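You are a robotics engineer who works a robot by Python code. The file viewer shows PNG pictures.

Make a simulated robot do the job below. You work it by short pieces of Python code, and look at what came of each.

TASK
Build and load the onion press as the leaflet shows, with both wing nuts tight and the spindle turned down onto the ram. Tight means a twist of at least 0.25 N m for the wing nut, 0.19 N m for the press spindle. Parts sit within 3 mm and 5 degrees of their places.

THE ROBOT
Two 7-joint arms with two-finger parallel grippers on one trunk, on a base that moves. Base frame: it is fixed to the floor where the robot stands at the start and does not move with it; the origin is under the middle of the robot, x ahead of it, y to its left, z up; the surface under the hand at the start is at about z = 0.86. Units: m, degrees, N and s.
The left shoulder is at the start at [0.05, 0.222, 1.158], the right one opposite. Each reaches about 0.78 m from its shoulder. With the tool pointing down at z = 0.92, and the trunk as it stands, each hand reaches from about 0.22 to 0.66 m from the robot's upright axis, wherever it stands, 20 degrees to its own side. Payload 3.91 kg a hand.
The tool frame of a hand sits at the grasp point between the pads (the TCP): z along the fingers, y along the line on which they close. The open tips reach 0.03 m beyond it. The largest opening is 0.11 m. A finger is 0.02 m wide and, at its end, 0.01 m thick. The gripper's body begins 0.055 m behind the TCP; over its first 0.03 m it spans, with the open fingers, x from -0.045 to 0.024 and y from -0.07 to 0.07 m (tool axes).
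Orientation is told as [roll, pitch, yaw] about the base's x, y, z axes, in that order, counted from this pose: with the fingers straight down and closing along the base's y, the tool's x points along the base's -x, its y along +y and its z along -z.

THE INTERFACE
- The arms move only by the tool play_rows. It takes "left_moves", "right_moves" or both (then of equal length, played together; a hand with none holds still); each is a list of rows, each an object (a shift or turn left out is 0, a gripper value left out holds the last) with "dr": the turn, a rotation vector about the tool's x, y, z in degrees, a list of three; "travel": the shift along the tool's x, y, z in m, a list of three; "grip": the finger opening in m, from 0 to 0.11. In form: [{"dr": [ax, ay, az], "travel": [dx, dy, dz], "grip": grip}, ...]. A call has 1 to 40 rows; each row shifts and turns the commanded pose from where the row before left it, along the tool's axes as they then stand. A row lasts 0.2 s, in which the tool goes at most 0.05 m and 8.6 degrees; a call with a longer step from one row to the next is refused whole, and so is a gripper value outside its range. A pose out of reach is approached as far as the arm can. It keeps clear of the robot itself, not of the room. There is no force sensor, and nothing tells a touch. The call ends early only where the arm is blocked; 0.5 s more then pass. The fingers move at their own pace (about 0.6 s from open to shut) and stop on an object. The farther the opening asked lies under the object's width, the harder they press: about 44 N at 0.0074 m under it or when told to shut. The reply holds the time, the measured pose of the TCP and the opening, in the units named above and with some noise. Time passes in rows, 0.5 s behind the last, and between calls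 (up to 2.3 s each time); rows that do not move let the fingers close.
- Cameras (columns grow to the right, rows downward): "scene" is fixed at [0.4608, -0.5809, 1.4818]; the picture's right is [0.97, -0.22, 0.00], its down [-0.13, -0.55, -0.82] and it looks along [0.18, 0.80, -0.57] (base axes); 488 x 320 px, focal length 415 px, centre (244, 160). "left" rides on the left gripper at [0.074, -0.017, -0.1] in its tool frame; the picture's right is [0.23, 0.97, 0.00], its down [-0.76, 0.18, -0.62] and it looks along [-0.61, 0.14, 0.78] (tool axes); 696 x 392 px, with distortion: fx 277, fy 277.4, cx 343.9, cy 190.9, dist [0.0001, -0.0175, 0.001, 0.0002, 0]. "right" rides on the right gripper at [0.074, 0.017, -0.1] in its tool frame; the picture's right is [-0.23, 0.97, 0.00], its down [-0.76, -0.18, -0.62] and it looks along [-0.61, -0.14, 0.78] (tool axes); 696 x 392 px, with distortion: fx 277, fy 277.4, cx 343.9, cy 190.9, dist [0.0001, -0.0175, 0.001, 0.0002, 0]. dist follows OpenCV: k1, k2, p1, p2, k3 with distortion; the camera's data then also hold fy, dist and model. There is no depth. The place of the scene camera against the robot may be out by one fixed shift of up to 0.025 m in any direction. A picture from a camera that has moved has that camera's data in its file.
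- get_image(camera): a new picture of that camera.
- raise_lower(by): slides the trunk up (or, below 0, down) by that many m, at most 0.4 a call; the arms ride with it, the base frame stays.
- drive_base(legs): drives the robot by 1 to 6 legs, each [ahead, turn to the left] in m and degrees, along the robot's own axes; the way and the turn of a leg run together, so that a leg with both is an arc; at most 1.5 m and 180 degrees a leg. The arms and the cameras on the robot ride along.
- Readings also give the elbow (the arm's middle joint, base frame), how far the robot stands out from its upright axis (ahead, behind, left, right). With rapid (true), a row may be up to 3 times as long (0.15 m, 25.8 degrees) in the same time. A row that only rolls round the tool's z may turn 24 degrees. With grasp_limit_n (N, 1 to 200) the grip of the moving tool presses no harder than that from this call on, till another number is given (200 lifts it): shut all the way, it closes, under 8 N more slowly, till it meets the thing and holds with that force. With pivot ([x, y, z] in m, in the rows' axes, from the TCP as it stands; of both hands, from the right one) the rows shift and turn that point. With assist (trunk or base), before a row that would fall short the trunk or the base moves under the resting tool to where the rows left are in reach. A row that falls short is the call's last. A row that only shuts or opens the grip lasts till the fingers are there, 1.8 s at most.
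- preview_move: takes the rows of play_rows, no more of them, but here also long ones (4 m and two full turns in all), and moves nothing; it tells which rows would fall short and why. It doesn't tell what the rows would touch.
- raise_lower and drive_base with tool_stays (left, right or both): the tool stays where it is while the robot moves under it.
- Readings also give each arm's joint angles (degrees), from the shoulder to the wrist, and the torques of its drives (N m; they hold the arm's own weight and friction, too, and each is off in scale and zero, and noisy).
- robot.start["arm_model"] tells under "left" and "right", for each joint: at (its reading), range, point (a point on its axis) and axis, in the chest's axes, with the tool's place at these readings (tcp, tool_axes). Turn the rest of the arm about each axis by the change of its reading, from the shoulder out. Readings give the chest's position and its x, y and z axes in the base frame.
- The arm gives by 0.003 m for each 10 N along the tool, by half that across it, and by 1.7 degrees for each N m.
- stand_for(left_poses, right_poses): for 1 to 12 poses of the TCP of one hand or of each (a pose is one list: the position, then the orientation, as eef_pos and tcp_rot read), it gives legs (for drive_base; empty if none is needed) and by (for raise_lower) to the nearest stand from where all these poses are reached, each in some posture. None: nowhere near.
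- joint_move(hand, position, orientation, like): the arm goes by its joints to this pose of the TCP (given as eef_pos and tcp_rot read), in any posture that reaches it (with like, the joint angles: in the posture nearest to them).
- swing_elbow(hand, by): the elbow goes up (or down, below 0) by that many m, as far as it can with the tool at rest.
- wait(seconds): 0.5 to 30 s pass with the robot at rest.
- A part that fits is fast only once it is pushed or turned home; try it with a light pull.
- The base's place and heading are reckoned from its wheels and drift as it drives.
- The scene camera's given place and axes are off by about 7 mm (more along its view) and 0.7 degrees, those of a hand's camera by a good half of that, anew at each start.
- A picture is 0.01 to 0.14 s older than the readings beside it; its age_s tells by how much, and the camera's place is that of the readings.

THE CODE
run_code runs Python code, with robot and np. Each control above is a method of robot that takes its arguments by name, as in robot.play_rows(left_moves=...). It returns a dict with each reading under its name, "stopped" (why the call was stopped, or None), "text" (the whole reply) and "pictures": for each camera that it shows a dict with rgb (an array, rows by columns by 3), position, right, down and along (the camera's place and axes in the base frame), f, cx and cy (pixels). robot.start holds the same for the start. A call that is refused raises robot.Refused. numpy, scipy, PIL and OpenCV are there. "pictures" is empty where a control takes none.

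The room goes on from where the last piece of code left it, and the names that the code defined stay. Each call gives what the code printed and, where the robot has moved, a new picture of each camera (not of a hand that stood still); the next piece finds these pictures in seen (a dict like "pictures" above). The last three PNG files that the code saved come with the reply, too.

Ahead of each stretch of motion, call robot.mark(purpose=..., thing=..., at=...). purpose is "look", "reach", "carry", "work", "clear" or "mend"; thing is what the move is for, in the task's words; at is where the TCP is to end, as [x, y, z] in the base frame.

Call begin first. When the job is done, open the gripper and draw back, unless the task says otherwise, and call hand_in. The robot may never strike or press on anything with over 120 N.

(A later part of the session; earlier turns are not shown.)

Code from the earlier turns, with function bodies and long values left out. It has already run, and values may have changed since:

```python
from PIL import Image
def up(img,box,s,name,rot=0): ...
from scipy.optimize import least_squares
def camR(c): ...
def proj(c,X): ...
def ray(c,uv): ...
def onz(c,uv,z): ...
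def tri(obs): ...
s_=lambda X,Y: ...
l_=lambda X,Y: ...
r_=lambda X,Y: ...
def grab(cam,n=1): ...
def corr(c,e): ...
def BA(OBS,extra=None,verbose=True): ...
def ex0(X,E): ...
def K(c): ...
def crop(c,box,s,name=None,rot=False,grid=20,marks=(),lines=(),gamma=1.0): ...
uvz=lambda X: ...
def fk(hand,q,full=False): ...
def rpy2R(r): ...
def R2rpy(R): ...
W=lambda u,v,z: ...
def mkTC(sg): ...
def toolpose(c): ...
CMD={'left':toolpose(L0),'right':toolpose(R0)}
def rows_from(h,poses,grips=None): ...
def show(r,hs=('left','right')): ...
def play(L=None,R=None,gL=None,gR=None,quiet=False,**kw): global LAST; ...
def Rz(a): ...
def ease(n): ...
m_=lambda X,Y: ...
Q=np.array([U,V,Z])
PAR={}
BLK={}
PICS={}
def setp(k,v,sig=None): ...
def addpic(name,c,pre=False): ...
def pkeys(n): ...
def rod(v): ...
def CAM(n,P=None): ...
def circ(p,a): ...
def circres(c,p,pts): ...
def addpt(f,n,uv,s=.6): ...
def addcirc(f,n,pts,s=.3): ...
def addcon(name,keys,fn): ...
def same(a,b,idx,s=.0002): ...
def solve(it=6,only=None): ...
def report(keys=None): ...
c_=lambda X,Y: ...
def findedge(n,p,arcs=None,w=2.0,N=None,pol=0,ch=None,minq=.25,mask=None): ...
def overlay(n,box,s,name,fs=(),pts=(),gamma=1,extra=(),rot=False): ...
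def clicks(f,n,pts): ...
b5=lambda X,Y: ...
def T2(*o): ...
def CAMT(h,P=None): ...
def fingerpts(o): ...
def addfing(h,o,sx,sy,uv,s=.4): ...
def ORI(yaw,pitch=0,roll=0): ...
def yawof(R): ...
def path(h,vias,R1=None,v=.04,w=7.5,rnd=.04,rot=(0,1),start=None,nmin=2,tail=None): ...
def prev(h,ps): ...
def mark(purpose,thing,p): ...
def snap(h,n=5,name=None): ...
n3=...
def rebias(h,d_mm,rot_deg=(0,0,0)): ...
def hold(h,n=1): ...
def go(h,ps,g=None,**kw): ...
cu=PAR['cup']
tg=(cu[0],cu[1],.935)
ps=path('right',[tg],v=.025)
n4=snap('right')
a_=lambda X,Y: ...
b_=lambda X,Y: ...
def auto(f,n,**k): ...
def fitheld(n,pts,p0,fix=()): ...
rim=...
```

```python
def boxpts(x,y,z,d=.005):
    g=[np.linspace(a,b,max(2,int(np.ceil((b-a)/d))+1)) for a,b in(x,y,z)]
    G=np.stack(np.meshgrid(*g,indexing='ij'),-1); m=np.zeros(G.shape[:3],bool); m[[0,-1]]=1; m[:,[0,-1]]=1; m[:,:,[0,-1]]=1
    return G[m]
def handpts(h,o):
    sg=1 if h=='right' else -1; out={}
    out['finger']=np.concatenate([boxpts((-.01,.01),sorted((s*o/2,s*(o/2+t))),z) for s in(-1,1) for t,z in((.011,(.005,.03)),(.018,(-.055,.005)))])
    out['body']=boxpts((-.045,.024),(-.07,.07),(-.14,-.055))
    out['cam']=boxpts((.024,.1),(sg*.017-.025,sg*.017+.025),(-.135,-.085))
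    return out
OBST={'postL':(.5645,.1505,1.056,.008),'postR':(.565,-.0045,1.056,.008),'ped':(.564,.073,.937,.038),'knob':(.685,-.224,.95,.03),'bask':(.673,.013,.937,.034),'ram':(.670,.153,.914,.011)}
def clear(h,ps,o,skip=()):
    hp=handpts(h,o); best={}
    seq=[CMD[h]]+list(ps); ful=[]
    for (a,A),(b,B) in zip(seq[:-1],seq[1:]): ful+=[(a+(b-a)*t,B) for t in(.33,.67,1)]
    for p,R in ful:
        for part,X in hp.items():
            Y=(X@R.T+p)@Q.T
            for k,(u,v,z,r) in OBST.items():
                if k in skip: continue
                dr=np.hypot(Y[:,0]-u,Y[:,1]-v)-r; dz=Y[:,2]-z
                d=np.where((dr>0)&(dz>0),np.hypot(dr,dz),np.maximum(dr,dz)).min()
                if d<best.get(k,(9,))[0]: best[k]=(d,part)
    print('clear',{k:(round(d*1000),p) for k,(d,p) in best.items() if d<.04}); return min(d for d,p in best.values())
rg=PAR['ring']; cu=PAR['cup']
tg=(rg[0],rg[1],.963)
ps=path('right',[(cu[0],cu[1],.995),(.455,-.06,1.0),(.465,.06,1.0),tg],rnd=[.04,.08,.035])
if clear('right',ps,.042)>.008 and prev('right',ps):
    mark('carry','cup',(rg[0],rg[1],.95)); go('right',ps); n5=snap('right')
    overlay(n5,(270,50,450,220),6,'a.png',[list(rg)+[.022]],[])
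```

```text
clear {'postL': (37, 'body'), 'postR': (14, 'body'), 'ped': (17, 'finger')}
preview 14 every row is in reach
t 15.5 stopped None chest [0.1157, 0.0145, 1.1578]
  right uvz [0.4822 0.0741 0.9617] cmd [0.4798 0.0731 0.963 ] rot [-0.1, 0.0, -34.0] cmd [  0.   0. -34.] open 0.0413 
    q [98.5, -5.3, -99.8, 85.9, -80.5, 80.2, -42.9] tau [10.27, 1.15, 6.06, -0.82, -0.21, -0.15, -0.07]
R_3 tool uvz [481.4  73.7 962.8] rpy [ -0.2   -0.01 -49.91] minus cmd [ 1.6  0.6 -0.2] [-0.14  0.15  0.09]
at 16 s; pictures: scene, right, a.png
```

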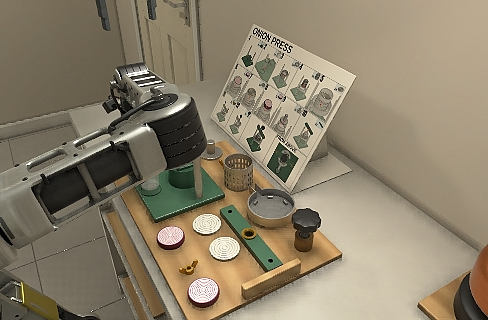

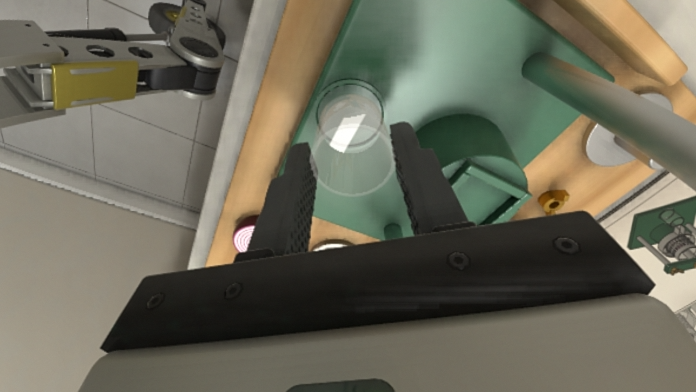

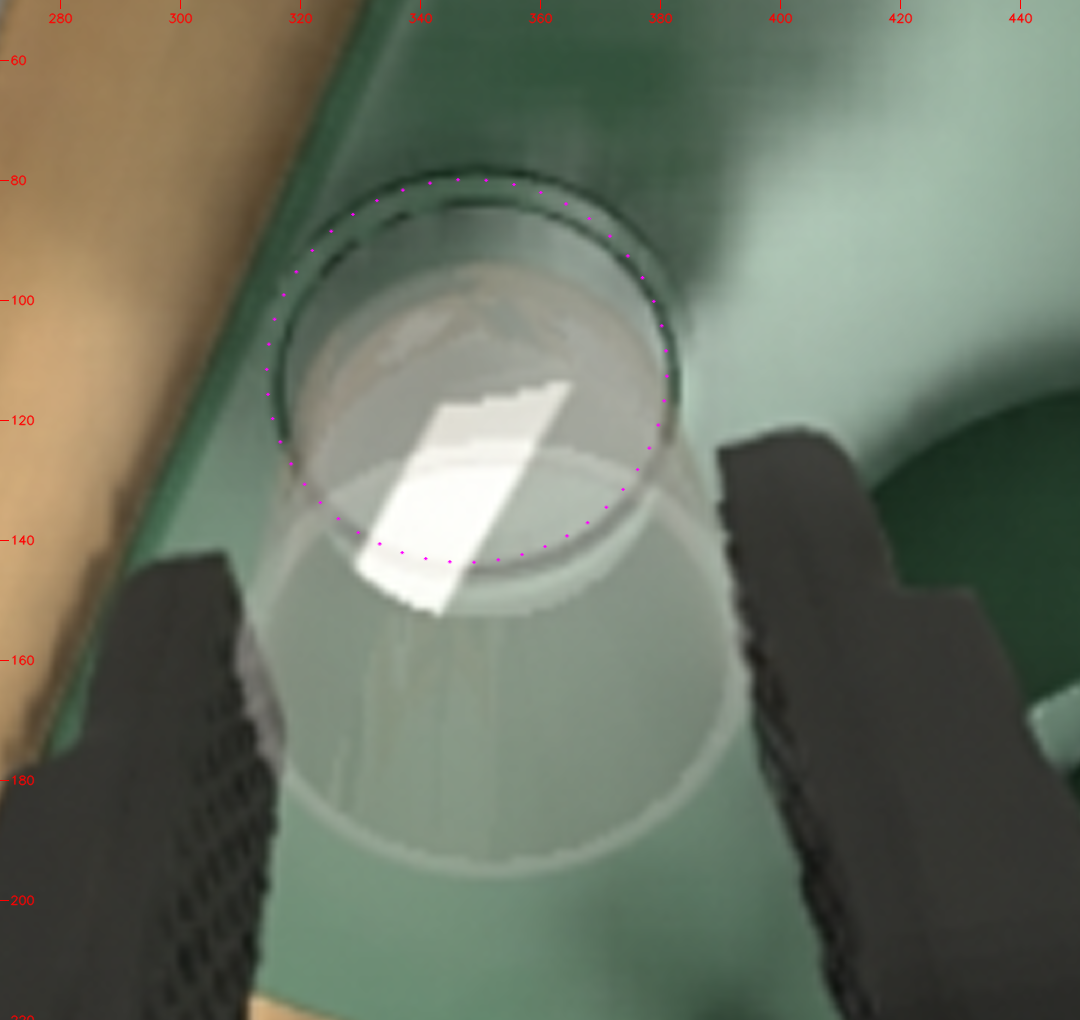

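```python
p=uvz(CMD['right'][0]); tg=(p[0]-.0008,p[1],.9505)
mark('carry','cup',tg)
ps=path('right',[tg],v=.006)
go('right',ps+hold('right',0)+[ps[-1]],quiet=False)
n6=snap('right',3)
overlay(n6,(270,50,450,220),6,'a.png',[],[])
```

```text
t 16.7 stopped None chest [0.1157, 0.0145, 1.1579]
  right uvz [0.4803 0.075  0.9496] cmd [0.479  0.0731 0.9505] rot [0.0, 0.1, -34.0] cmd [  0.   0. -34.] open 0.0413 
    q [97.4, -5.5, -100.9, 86.1, -81.6, 79.0, -42.5] tau [9.76, 0.51, 6.04, -1.84, -0.15, 0.03, -0.08]
R_4 tool uvz [480.2  74.5 950.8] rpy [ -0.07   0.04 -49.98] minus cmd [1.3 1.4 0.3] [-0.02  0.08  0.02]
at 17 s; pictures: scene, right, a.png
```

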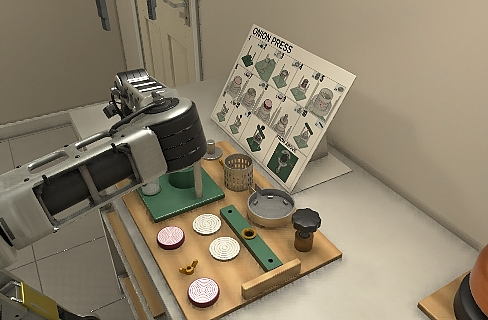

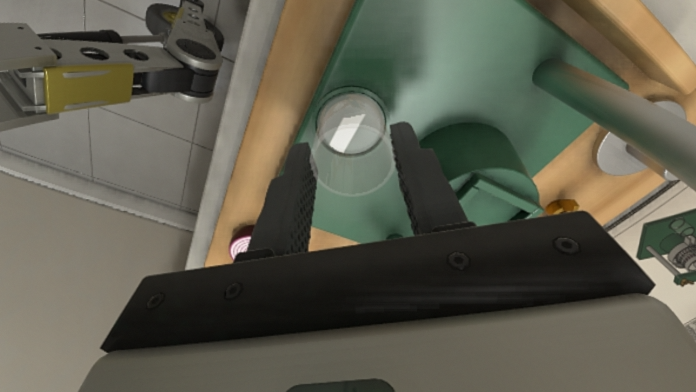

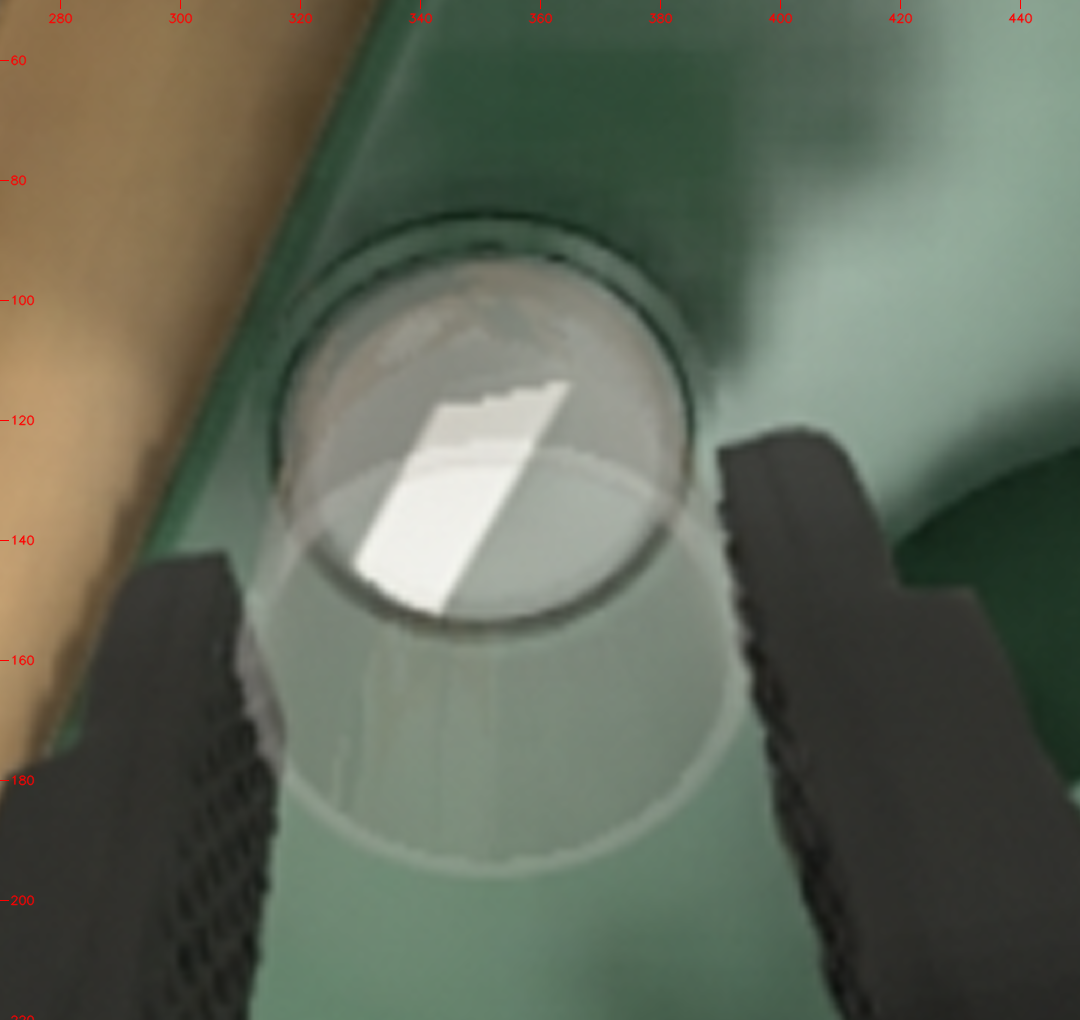

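```python
p=uvz(CMD['right'][0]); tg=(.535,.07,1.03)
ps=path('right',[(p[0],p[1],1.0),tg],ORI(-40),rnd=.03,rot=(.4,1))
if clear('right',ps,.06)>.008:
    mark('clear','cup',tg); go('right',hold('right')+ps,[.06]+[None]*len(ps)); n7=snap('right')
    overlay(n7,(270,20,470,200),6,'a.png',['ped','pedb'],['ring'])
```

```text
clear {'postL': (22, 'body'), 'postR': (34, 'body'), 'ped': (13, 'finger')}
t 18.4 stopped None chest [0.1156, 0.0144, 1.1578]
  right uvz [0.5351 0.0707 1.0302] cmd [0.535 0.07  1.03 ] rot [0.0, 0.0, -24.2] cmd [  0.   0. -24.] open 0.0604 
    q [102.7, -6.5, -94.0, 71.9, -76.4, 88.9, -64.7] tau [11.47, 2.09, 5.95, -1.85, -0.21, -0.09, 0.03]
R_5 tool uvz [ 535.3   71.  1031.1] rpy [ -0.08  -0.02 -40.07] minus cmd [0.3 1.  1.1] [-0.07  0.04 -0.07]
at 18 s; pictures: scene, right, a.png
```

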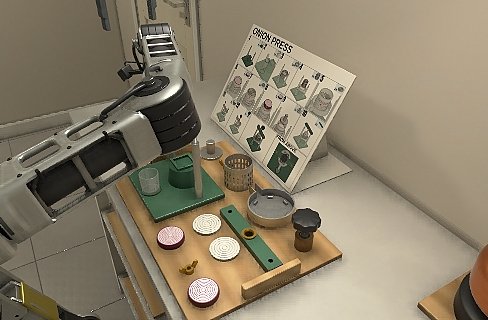

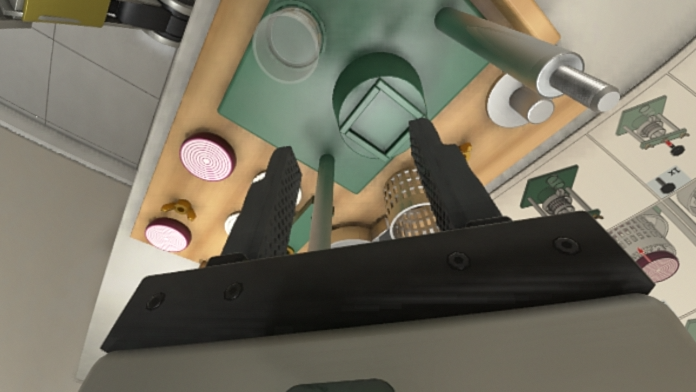

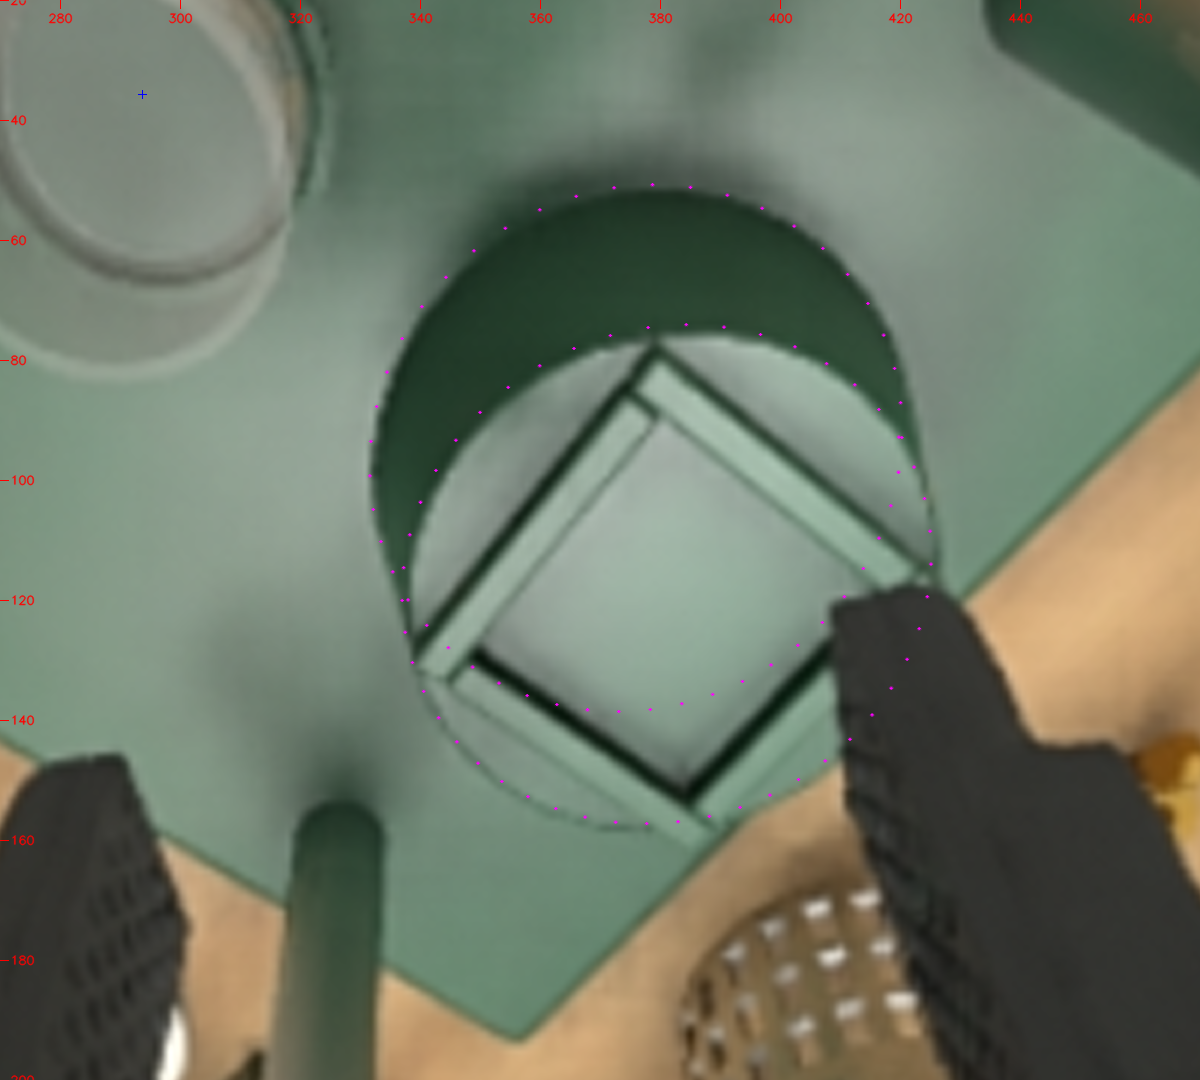

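```python
setp('shL',[.5645,.1505,1.033,.008]); setp('shR',[.565,-.0045,1.033,.008])
overlay(n7,(470,30,640,140),7,'a.png',['ramd','shL',list(PAR['postL'])+[.004]],['ram','postL'])
overlay(n7,(130,90,270,260),6,'b.png',[],['onA','onB','nutA','bNR'])
```

```text
at 18 s; pictures: a.png, b.png
```

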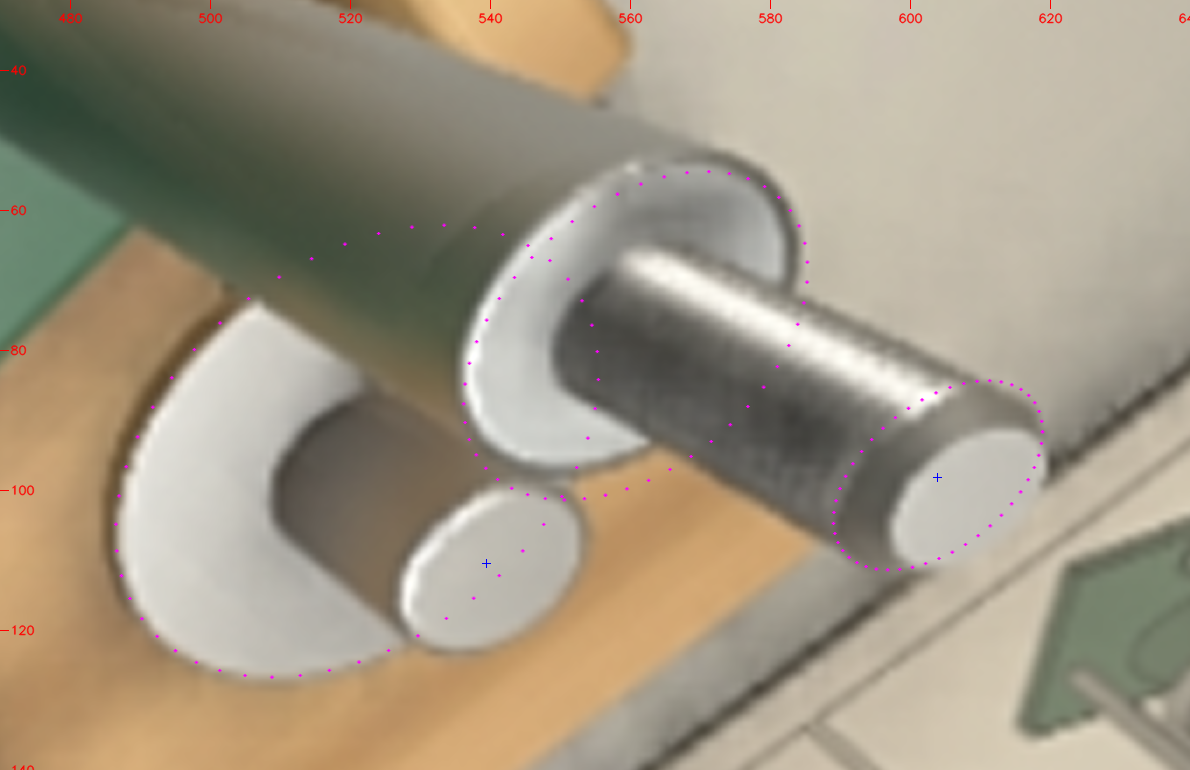

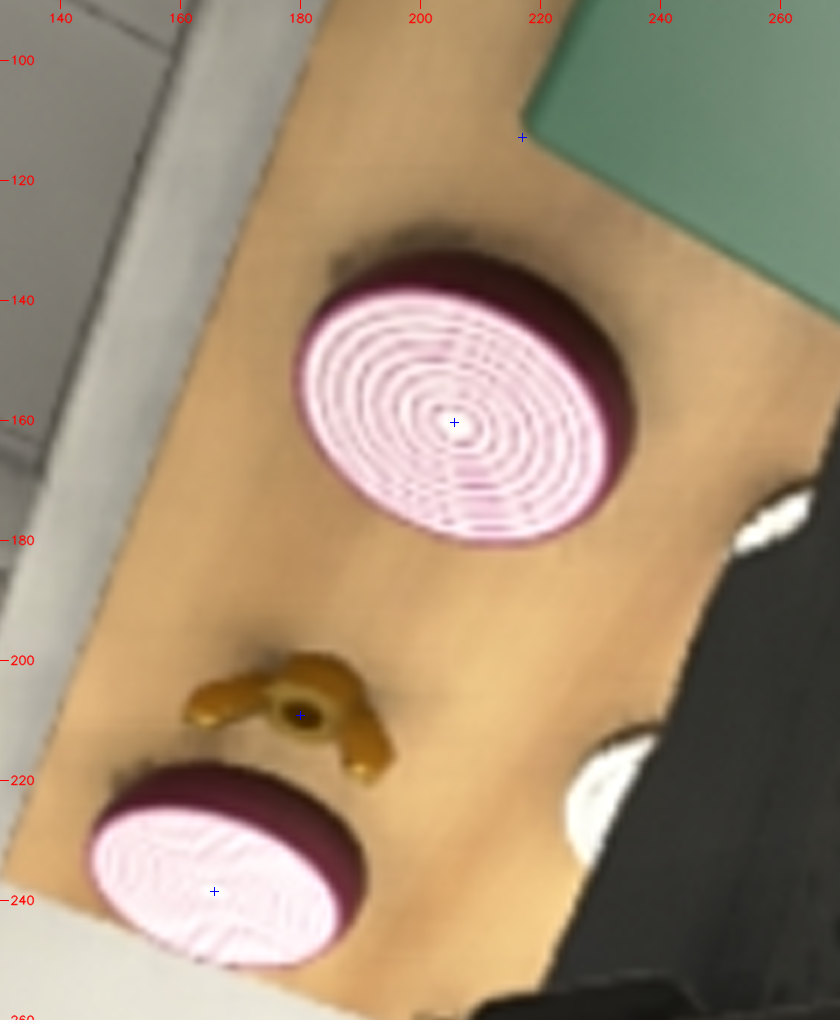

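```python
a_=lambda X,Y:(470+X/7,30+Y/7); b_=lambda X,Y:(130+X/6,90+Y/6); c_=lambda X,Y:(270+X/6,20+Y/6)
addpt('postL',n7,a_(968,497),.4); addpt('ram',n7,a_(491,567),.4); addpt('onA',n7,b_(456,424),.4); addpt('nutA',n7,b_(302,714),.4); addpt('bFR',n7,c_(517,1046),.6)
clicks('shL',n7,[a_(*p) for p in[(463,380),(500,275),(600,180),(700,152),(780,195),(797,260),(560,472),(490,445)]])
clicks('shL','R2',[(380+X/5,Y/5) for X,Y in[(1030,298),(1055,258),(1098,243),(1055,325)]])
clicks('shL','L1',[m_(*p) for p in[(559,555),(592,529),(625,553)]])
clicks('shR','R2',[(380+X/5,Y/5) for X,Y in[(230,496),(270,454),(306,490),(260,529)]])
same('shL','postL',[0,1]); same('shR','postR',[0,1]); same('shL','shR',[2,3])
solve(3)
for it in range(2):
    auto('ped',n7,arcs=[(-80,70)],w=2.5,pol=-1); auto('pedb',n7,arcs=[(-75,75)],w=2.5,pol=1); auto('ped','R2',arcs=[(-70,40)],w=2,pol=-1); auto('pedb','R2',arcs=[(-70,70)],w=2,pol=1)
    solve(3)
BLK.pop(('pedb','S0'),None)
report(['m_left','m_right','fing','p_'+n7,'postL','postR','shL','shR','ped','pedb','ram','onA','pan','bask'])
for z in(.935,.937,.939):
    X=onz(CAM(n7),[c_(658,420),c_(470,668),c_(690,808),c_(657,360),c_(415,665)],z); print(z,np.round(X[:,:2]*1000,1).tolist(),'centre',(X[0]+X[2])/2)
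pn=PAR['pan']; tg=(pn[0],pn[1],.975)
ps=path('right',[(.61,.05,1.115),(pn[0],pn[1]+.01,1.1),tg],ORI(-30),rnd=[.05,.07])
clear('right',ps,.11); prev('right',ps)
```

```text
m_left [-2.  -4.4 -0. ] [ 0.11  0.03 -0.06] sd [0.3 1.  1.3] [0.08 0.08 0.07]
m_right [-4.7  1.2  0.3] [-0.04  0.3  -0.2 ] sd [0.2 1.  1.3] [0.08 0.08 0.06]
fing [ 9.6  0.9 28.8] sd [0.1 0.2 1.5] r110+1-1:0.26 r110-1-1:0.21 r110+1+1:0.21 r110-1+1:0.62 l110+1-1:0.09 l110+1+1:0.12 l110-1+1:0.21 r60+1-1:0.12 r60-1-1:0.30 r60+1+1:0.04 r41+1-1:0.28 r41+1+1:0.14
p_R_5 [-0.3 -0.4  0.2] [-0.01 -0.   -0.03] sd [0.3 0.3 0.3] [0.05 0.05 0.05]
postL [ 563.9  151.2 1054.5] sd [0.5 0.4 1.6] S0:0.47 L0:0.31 L1:0.33 R2:0.41 L2:0.03 R_5:0.12
postR [ 565.1   -4.8 1054.5] sd [0.5 0.5 1.6] S0:0.44 L0:0.17 L1:0.90 R2:0.11
shL [ 563.9  151.2 1031.2    7.8] sd [0.5 0.4 1.6 0.1] R_5:0.15 R2:0.21 L1:0.29
shR [ 565.1   -4.8 1031.2    7.8] sd [0.5 0.5 1.6 0.2] R2:0.13
ped [564.3  73.4 931.5  33.2] sd [0.4 0.4 1.7 0.2] R2:0.09 L1:0.38 R_5:0.15
pedb [564.3  73.5 888.6  39.5] sd [0.4 0.4 1.7 0.2] R2:0.17 L2:0.41 R_5:0.16
ram [670.2 153.8 912.8] sd [0.7 0.5 1.8] S0:0.44 L0:0.34 R0:0.15 L1:0.33 R2:0.17 L2:0.11 R_5:0.06
onA [465.6 -81.9 886.9] sd [0.5 0.7 1.7] S0:0.10 L0:0.17 R0:0.07 L1:0.27 L2:0.06 R_5:0.03
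pan [ 682.2 -112.4  903.1   50.9] sd [1.  0.6 2.  0.4] R2:0.78 L1:0.59 S0:0.39 R_1:1.17
bask [673.5  13.3 935.3  33.8] sd [0.8 0.7 1.9 0.4] R2:0.40 L2:0.13 L1:0.29 S0:0.63
0.935 [[546.5, 90.6], [548.3, 52.2], [585.1, 53.8], [541.9, 95.7], [542.4, 48.3]] centre [0.5658 0.0722 0.935 ]
0.937 [[545.9, 91.0], [547.7, 53.0], [584.1, 54.5], [541.3, 96.0], [541.9, 49.1]] centre [0.565  0.0728 0.937 ]
0.939 [[545.3, 91.4], [547.1, 53.8], [583.1, 55.3], [540.7, 96.3], [541.3, 49.9]] centre [0.5642 0.0734 0.939 ]
clear {'postL': (13, 'finger'), 'postR': (2, 'finger'), 'knob': (26, 'finger'), 'bask': (38, 'finger')}
preview 13 every row is in reach
at 18 s; pictures: scene
```

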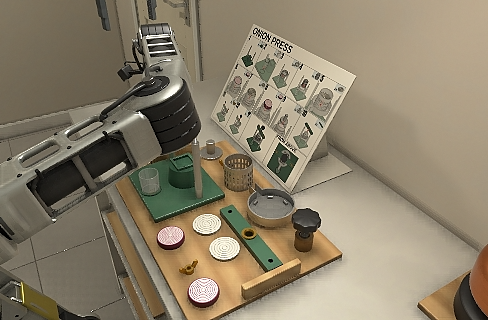

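```python
OBST.update(postL=(.5639,.1512,1.056,.008),postR=(.5651,-.0048,1.056,.008),cup=(.4805,.0735,.935,.022))
rebias('right',(.3,.8,.3))
ps=path('right',[(.56,.062,1.112),(pn[0],pn[1],1.112),tg],ORI(-30),rnd=[.045,.07])
if clear('right',ps,.085)>.008 and prev('right',ps):
    mark('reach','pan',(pn[0],pn[1],.92)); n=len(ps)
    go('right',ps,[None]*(n//2)+[.11]*(n-n//2)); n8=snap('right')
    overlay(n8,(240,10,470,210),5,'a.png',['pan'],[])
```

```text
clear {'postL': (20, 'finger'), 'postR': (21, 'finger'), 'knob': (34, 'finger')}
preview 14 every row is in reach
t 21.7 stopped None chest [0.1158, 0.0145, 1.1579]
  right uvz [ 0.6831 -0.1117  0.9745] cmd [ 0.6822 -0.1124  0.975 ] rot [-0.2, 0.2, -14.0] cmd [  0.   0. -14.] open 0.1097 
    q [93.6, 8.7, -96.7, 51.3, -83.3, 87.6, -110.2] tau [13.33, 0.0, 5.14, -1.18, -0.13, 0.0, 0.03]
R_6 tool uvz [ 682.4 -113.   975.4] rpy [ -0.1    0.12 -29.91] minus cmd [ 0.1 -0.6  0.4] [-0.02  0.16  0.09]
at 22 s; pictures: scene, right, a.png
```

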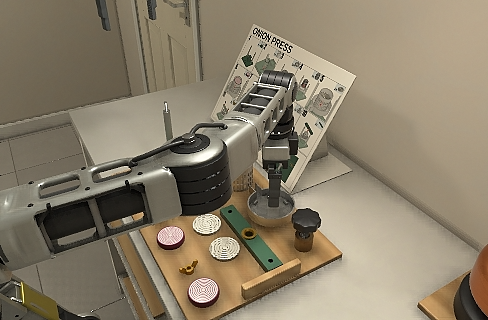

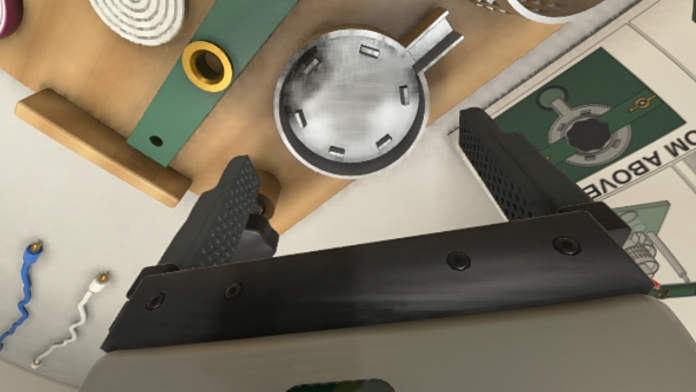

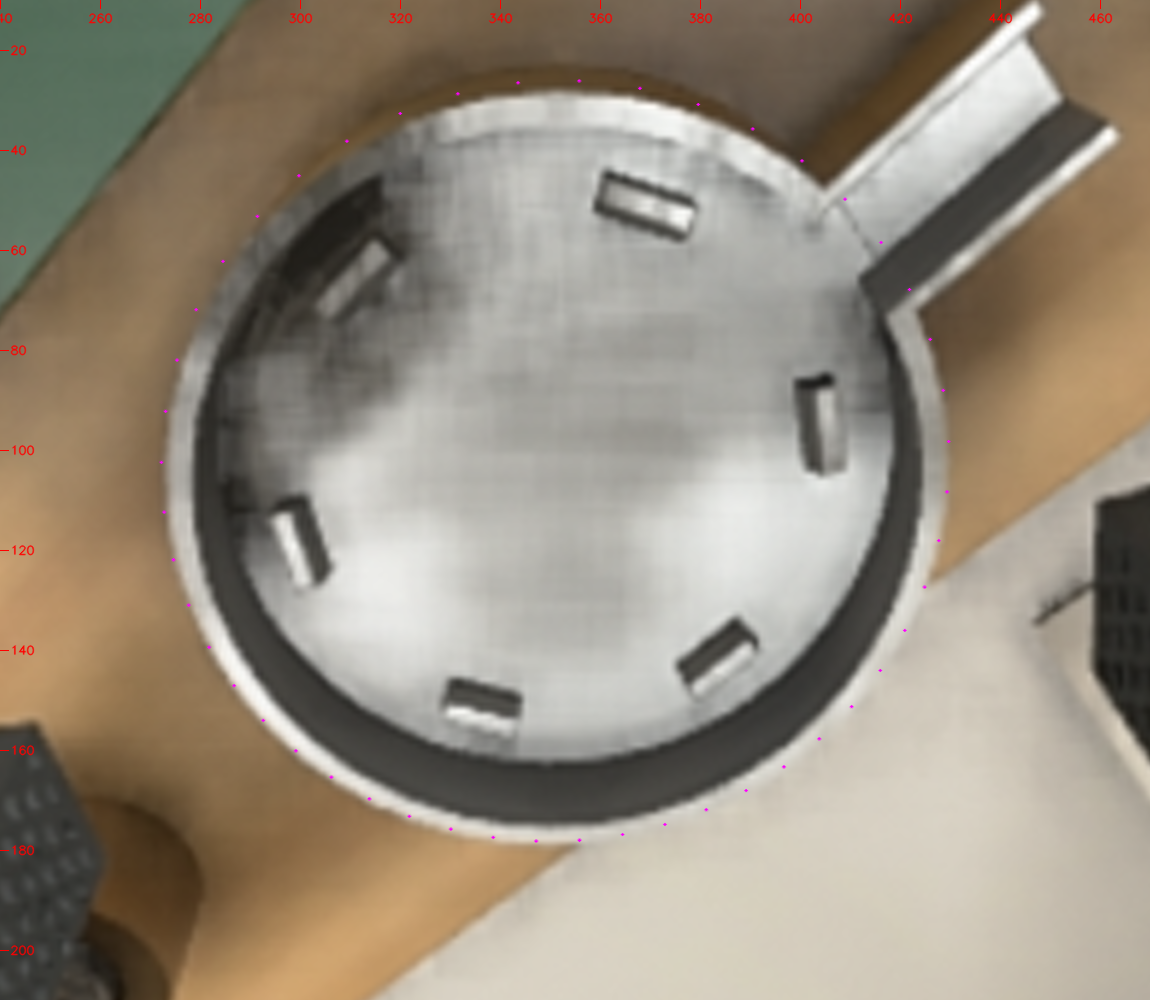

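```python
a_=lambda X,Y:(240+X/5,10+Y/5)
clicks('pan',n8,[a_(*p) for p in[(167,480),(215,280),(380,130),(560,90),(760,150),(946,470),(900,650),(740,795),(550,842),(330,770)]])
setp('pani',[.682,-.112,.903,.047]); setp('panf',[.682,-.112,.884,.047]); same('pan','pani',[0,1,2]); same('pani','panf',[0,1,3])
clicks('pani',n8,[a_(*p) for p in[(193,480),(550,823),(920,470),(330,750),(770,755)]])
clicks('panf',n8,[a_(*p) for p in[(235,520),(350,690),(550,762),(760,690),(890,470)]])
solve(3)
for it in range(2):
    auto('pan',n8,w=1.5,pol=-1,arcs=[(-100,30),(100,230)]); auto('pani',n8,w=1.5,pol=1,arcs=[(90,280)]); auto('panf',n8,w=1.5,pol=-1,arcs=[(110,250)])
    auto('pan',n3,w=2,arcs=[(-100,60)],pol=-1); auto('pani',n3,w=2.5,arcs=[(110,260)],pol=1); auto('panf',n3,w=3,arcs=[(120,240)],pol=-1); auto('bush',n8,w=2,pol=-1)
    solve(3)
report(['m_right','p_'+n8,'pan','pani','panf','bush'])
c=CAM(n8); X=onz(c,[a_(1037,8),a_(826,195),a_(1113,135),a_(900,308)],PAR['pan'][2]); print(X); d=X[0]-X[1]+X[2]-X[3]; print('spout angle',np.degrees(np.arctan2(d[1],d[0])), 'tip',np.degrees(np.arctan2(*((X[0]+X[2])/2-PAR['pan'][:3])[[1,0]])))
X=onz(c,[a_(*p) for p in[(358,280),(646,208),(825,428),(723,672),(481,718),(294,551)]],PAR['panf'][2]+.005)-PAR['pan'][:3]; print(np.hypot(X[:,0],X[:,1]),np.degrees(np.arctan2(X[:,1],X[:,0])))
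im=crop(PICS[n8],(490,40,696,200),5,None,grid=0); Image.fromarray(im).rotate(-215+0,expand=True,resample=Image.BICUBIC).save('a.png')
overlay(n8,(240,10,470,210),5,'b.png',['pan','pani','panf'],[])
```

```text
m_right [-4.5  1.2  0.3] [-0.04  0.23 -0.2 ] sd [0.2 0.9 1.3] [0.08 0.07 0.06]
p_R_6 [ 0.1 -0.3 -0.4] [ 0.02 -0.    0.03] sd [0.3 0.3 0.3] [0.05 0.06 0.05]
pan [ 683.1 -112.8  902.    50.9] sd [0.5 0.4 1.7 0.2] R2:0.84 L1:0.54 S0:0.22 R_1:0.14 R_6:0.15
pani [ 683.1 -112.7  902.1   47.7] sd [0.5 0.4 1.7 0.2] R_6:0.13 R_1:0.10
panf [ 683.2 -112.8  883.2   47.8] sd [0.5 0.4 1.7 0.2] R_6:0.11 R_1:0.11
bush [ 600.7 -159.2  893.8   15. ] sd [0.4 0.3 1.6 0. ] R_1:0.15 R_2:0.14 R2:0.23 R_6:0.14
[[ 0.6741 -0.0357  0.902 ]
 [ 0.6739 -0.0629  0.902 ]
 [ 0.6906 -0.0357  0.902 ]
 [ 0.6901 -0.0636  0.902 ]]
spout angle 89.33332143994025 tip 90.55272302796477
[0.0377 0.0379 0.0379 0.0389 0.0382 0.0383] [ 179.4696  120.4025   60.7464   -0.1296  -59.2315 -119.398 ]
at 22 s; pictures: a.png, b.png
```

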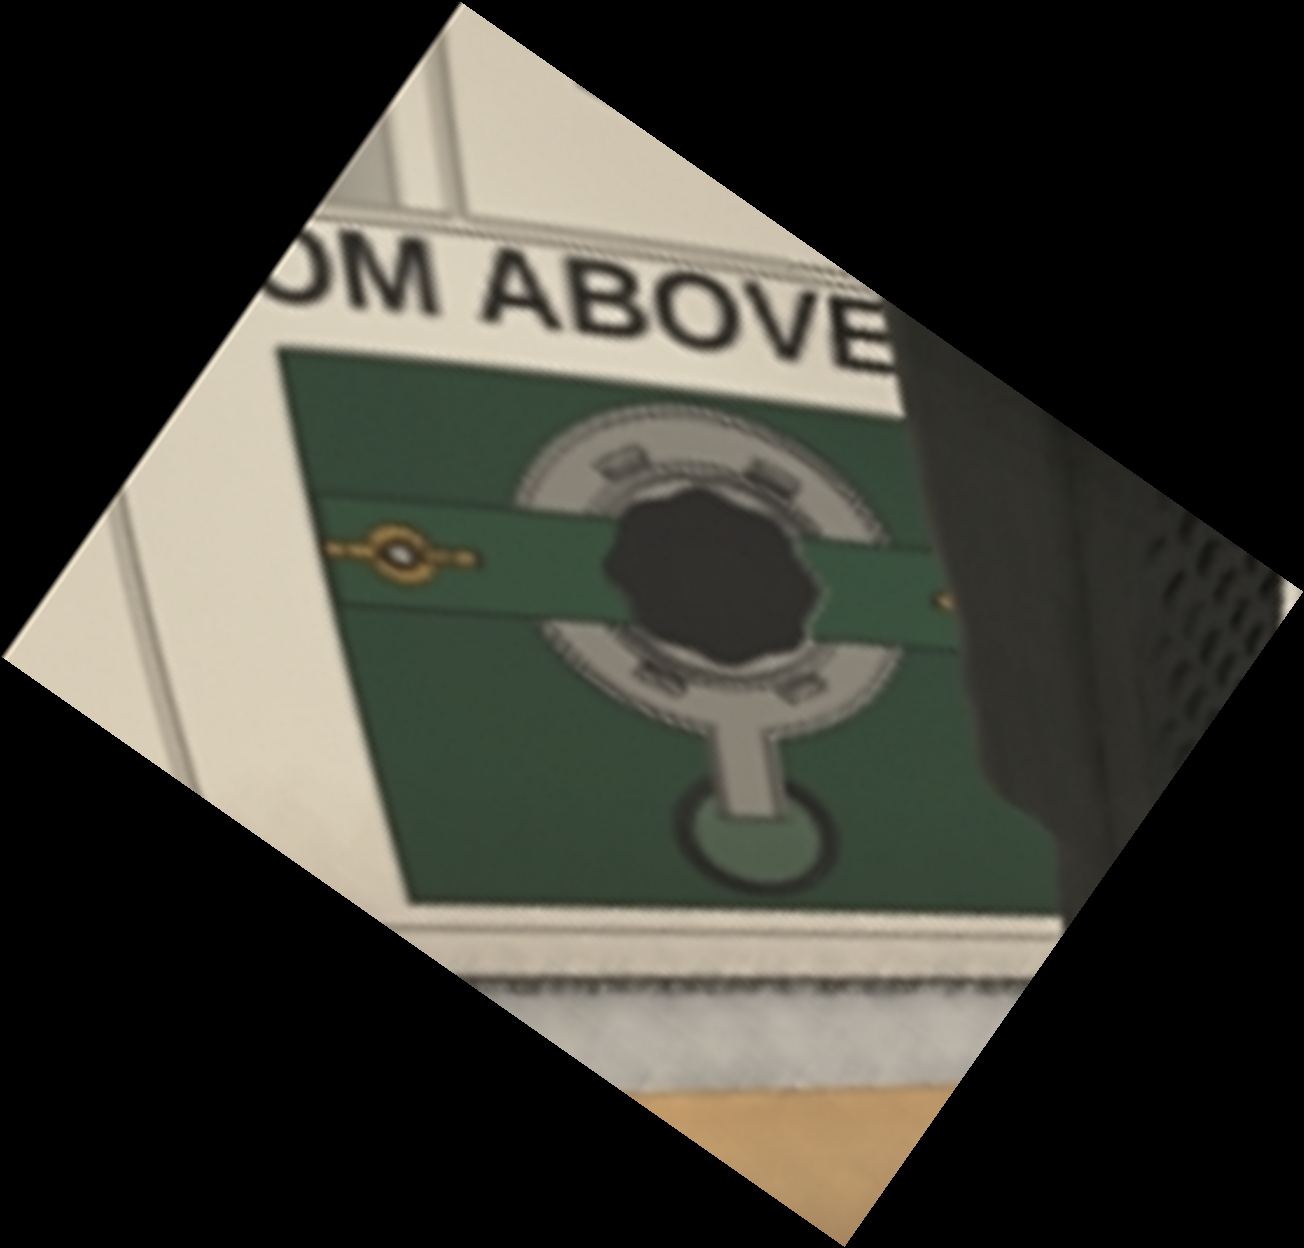

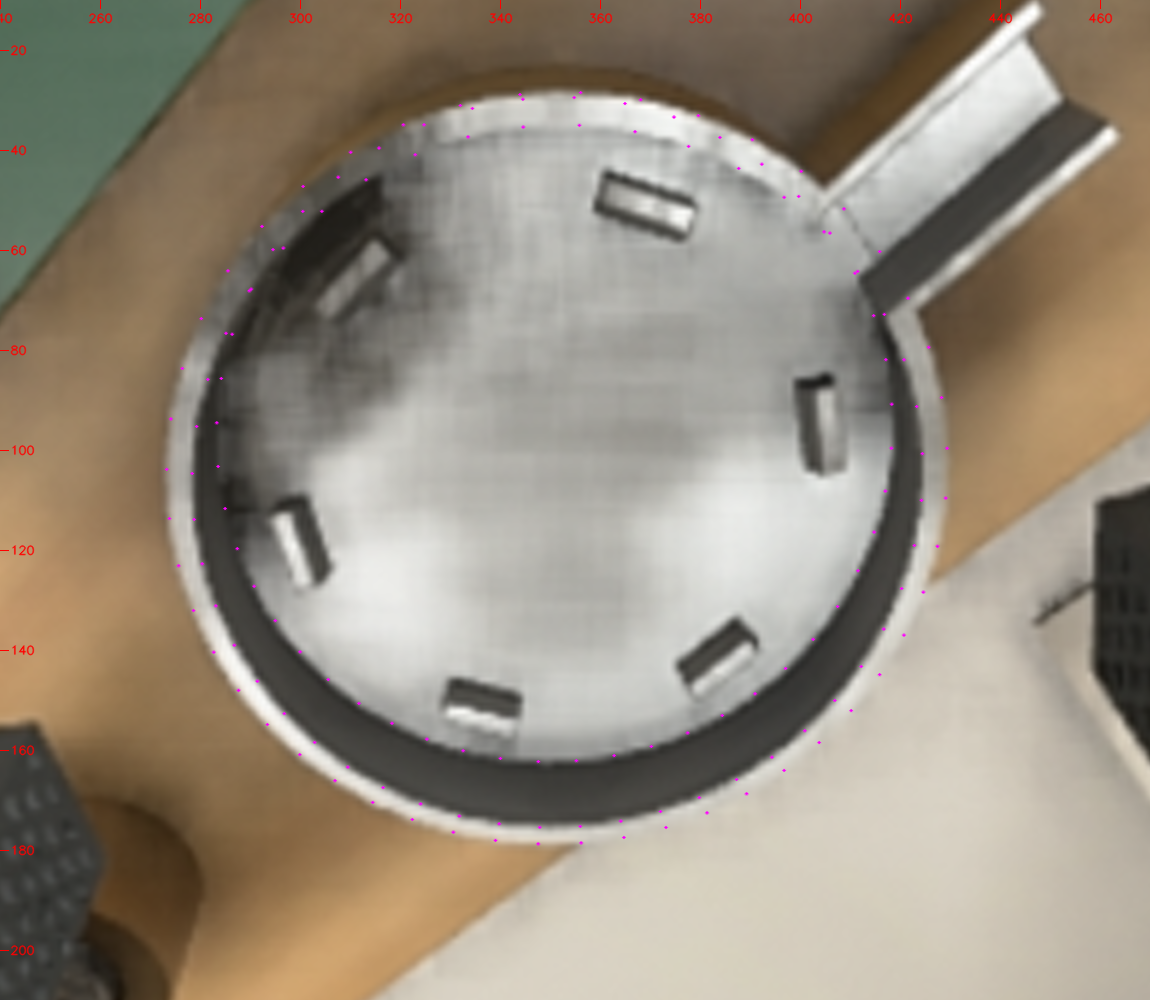

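```python
pn=PAR['pan']; tg=(pn[0]-.0003,pn[1]+.0002,.916)
ps=path('right',[tg],v=.02)
mark('reach','pan',tg)
go('right',ps+[ps[-1]],[None]*len(ps)+[0.0],grasp_limit_n=25)
n9=snap('right')
overlay(n9,(210,10,510,240),4,'a.png',['pan','pani','panf'],[])
```

```text
t 27.7 stopped None chest [0.1157, 0.0144, 1.1579]
  right uvz [ 0.6841 -0.1143  0.9165] cmd [ 0.6828 -0.1126  0.916 ] rot [0.0, -0.2, -14.0] cmd [  0.   0. -14.] open 0.0035 
    q [88.1, 8.3, -98.5, 50.5, -86.0, 81.9, -110.7] tau [11.94, -0.47, 4.35, -0.48, 0.24, 0.4, 0.04]
R_7 tool uvz [ 683.  -114.2  918.3] rpy [ -0.01  -0.2  -29.67] minus cmd [ 0.2 -1.6  2.3] [-0.11 -0.17  0.33]
at 28 s; pictures: scene, right, a.png
```

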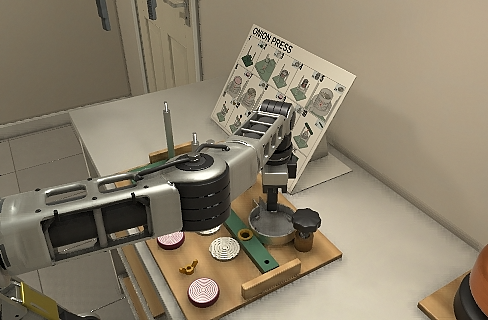

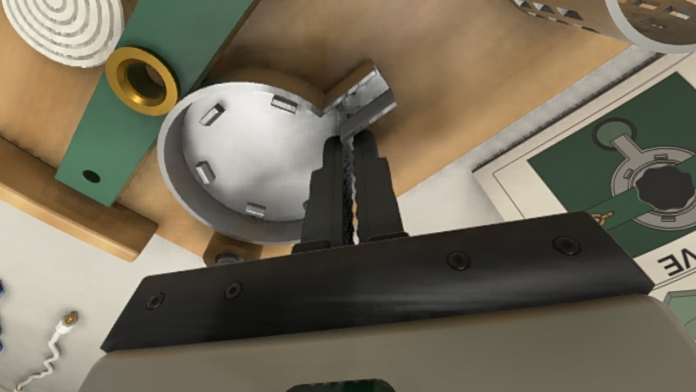

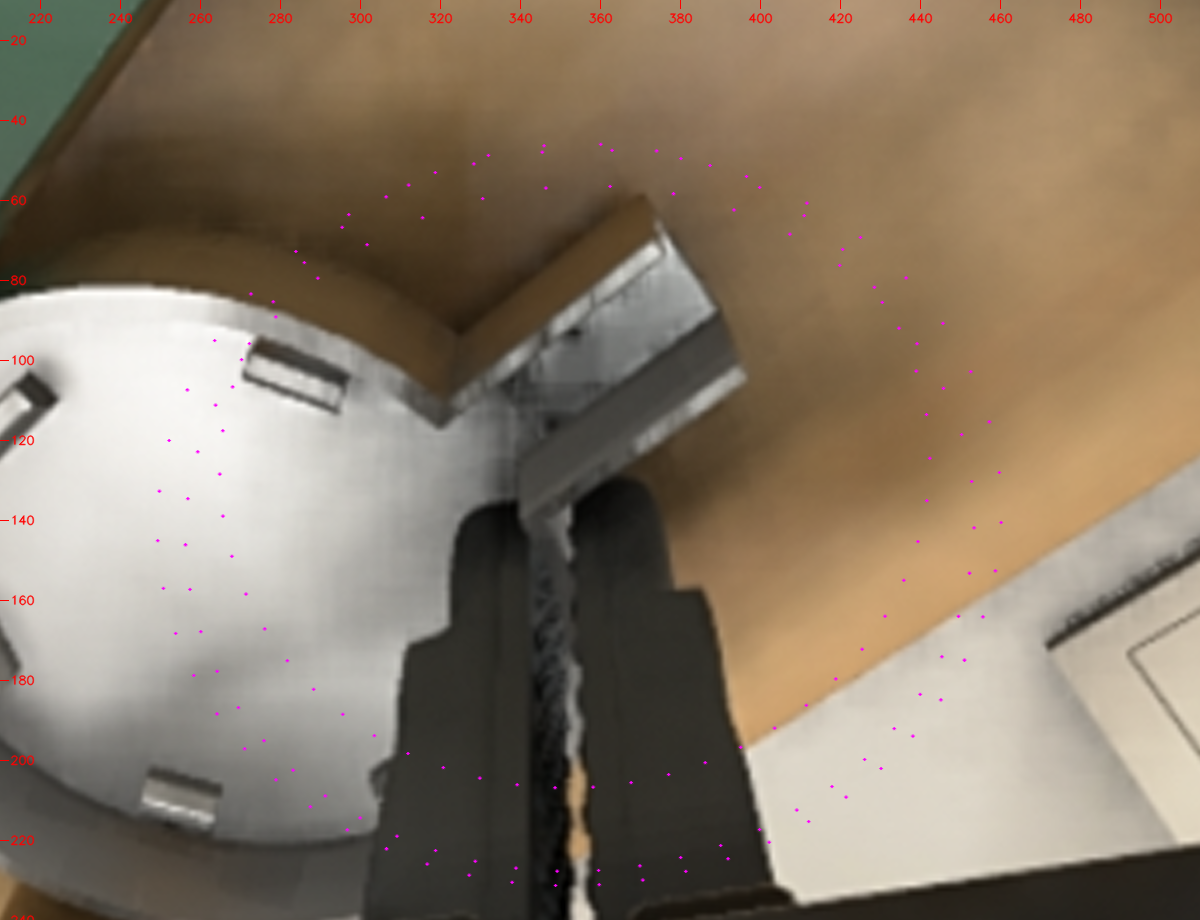

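```python
s3=snap('scene',4); l3=snap('left',4)
overlay(s3,(170,150,350,310),6,'a.png',['pan'],['holeA','holeB','barC','knob','matA','matB'])
overlay(n9,(0,0,420,290),3,'b.png',['cmB','bush'],['holeB'],gamma=.8)
print(LAST['text'])
```

```text
L_9 tool uvz [ 556.9  318.8 1213.4] rpy [ -0.02  -0.1  -77.66] minus cmd [ 0.1 -0.1 -0. ] [ 0.   -0.   -0.01]
time_s: 27.7
left_eef_pos: [0.4478, 0.4599, 1.2132]
left_tcp_rot: [0.0, -0.1, -61.6]
left_opening: 0.11
left_joint angles: [-30.5, 129.4, 48.2, 81.4, 122.4, -103.6, -53.6]
left_joint torques: [8.71, 6.14, 4.98, -2.74, -0.14, -0.17, -0.23]
left_elbow: [0.1671, 0.4823, 1.3222]
right_eef_pos: [0.6891, 0.0787, 0.9165]
right_tcp_rot: [0.0, -0.2, -14.0]
right_opening: 0.0035
right_joint angles: [88.1, 8.3, -98.5, 50.5, -86.0, 81.9, -110.7]
right_joint torques: [11.94, -0.47, 4.35, -0.48, 0.24, 0.4, 0.04]
right_elbow: [0.5089, -0.1467, 1.1443]
right joints allow a turn about the tool's z of: [280.0, -60.0]
trunk travel left (down, up): [-0.4, 0.082]
robot x, y, heading: [0.1161, 0.0131, 13.5]
stands out: [0.621, 0.293, 0.513, 0.314]
chest position: [0.1157, 0.0144, 1.1579]
chest axes: [[0.9728, 0.2317, 0.0], [-0.2317, 0.9728, 0.0001], [0.0, -0.0001, 1.0]]
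at 28 s; pictures: a.png, b.png
```

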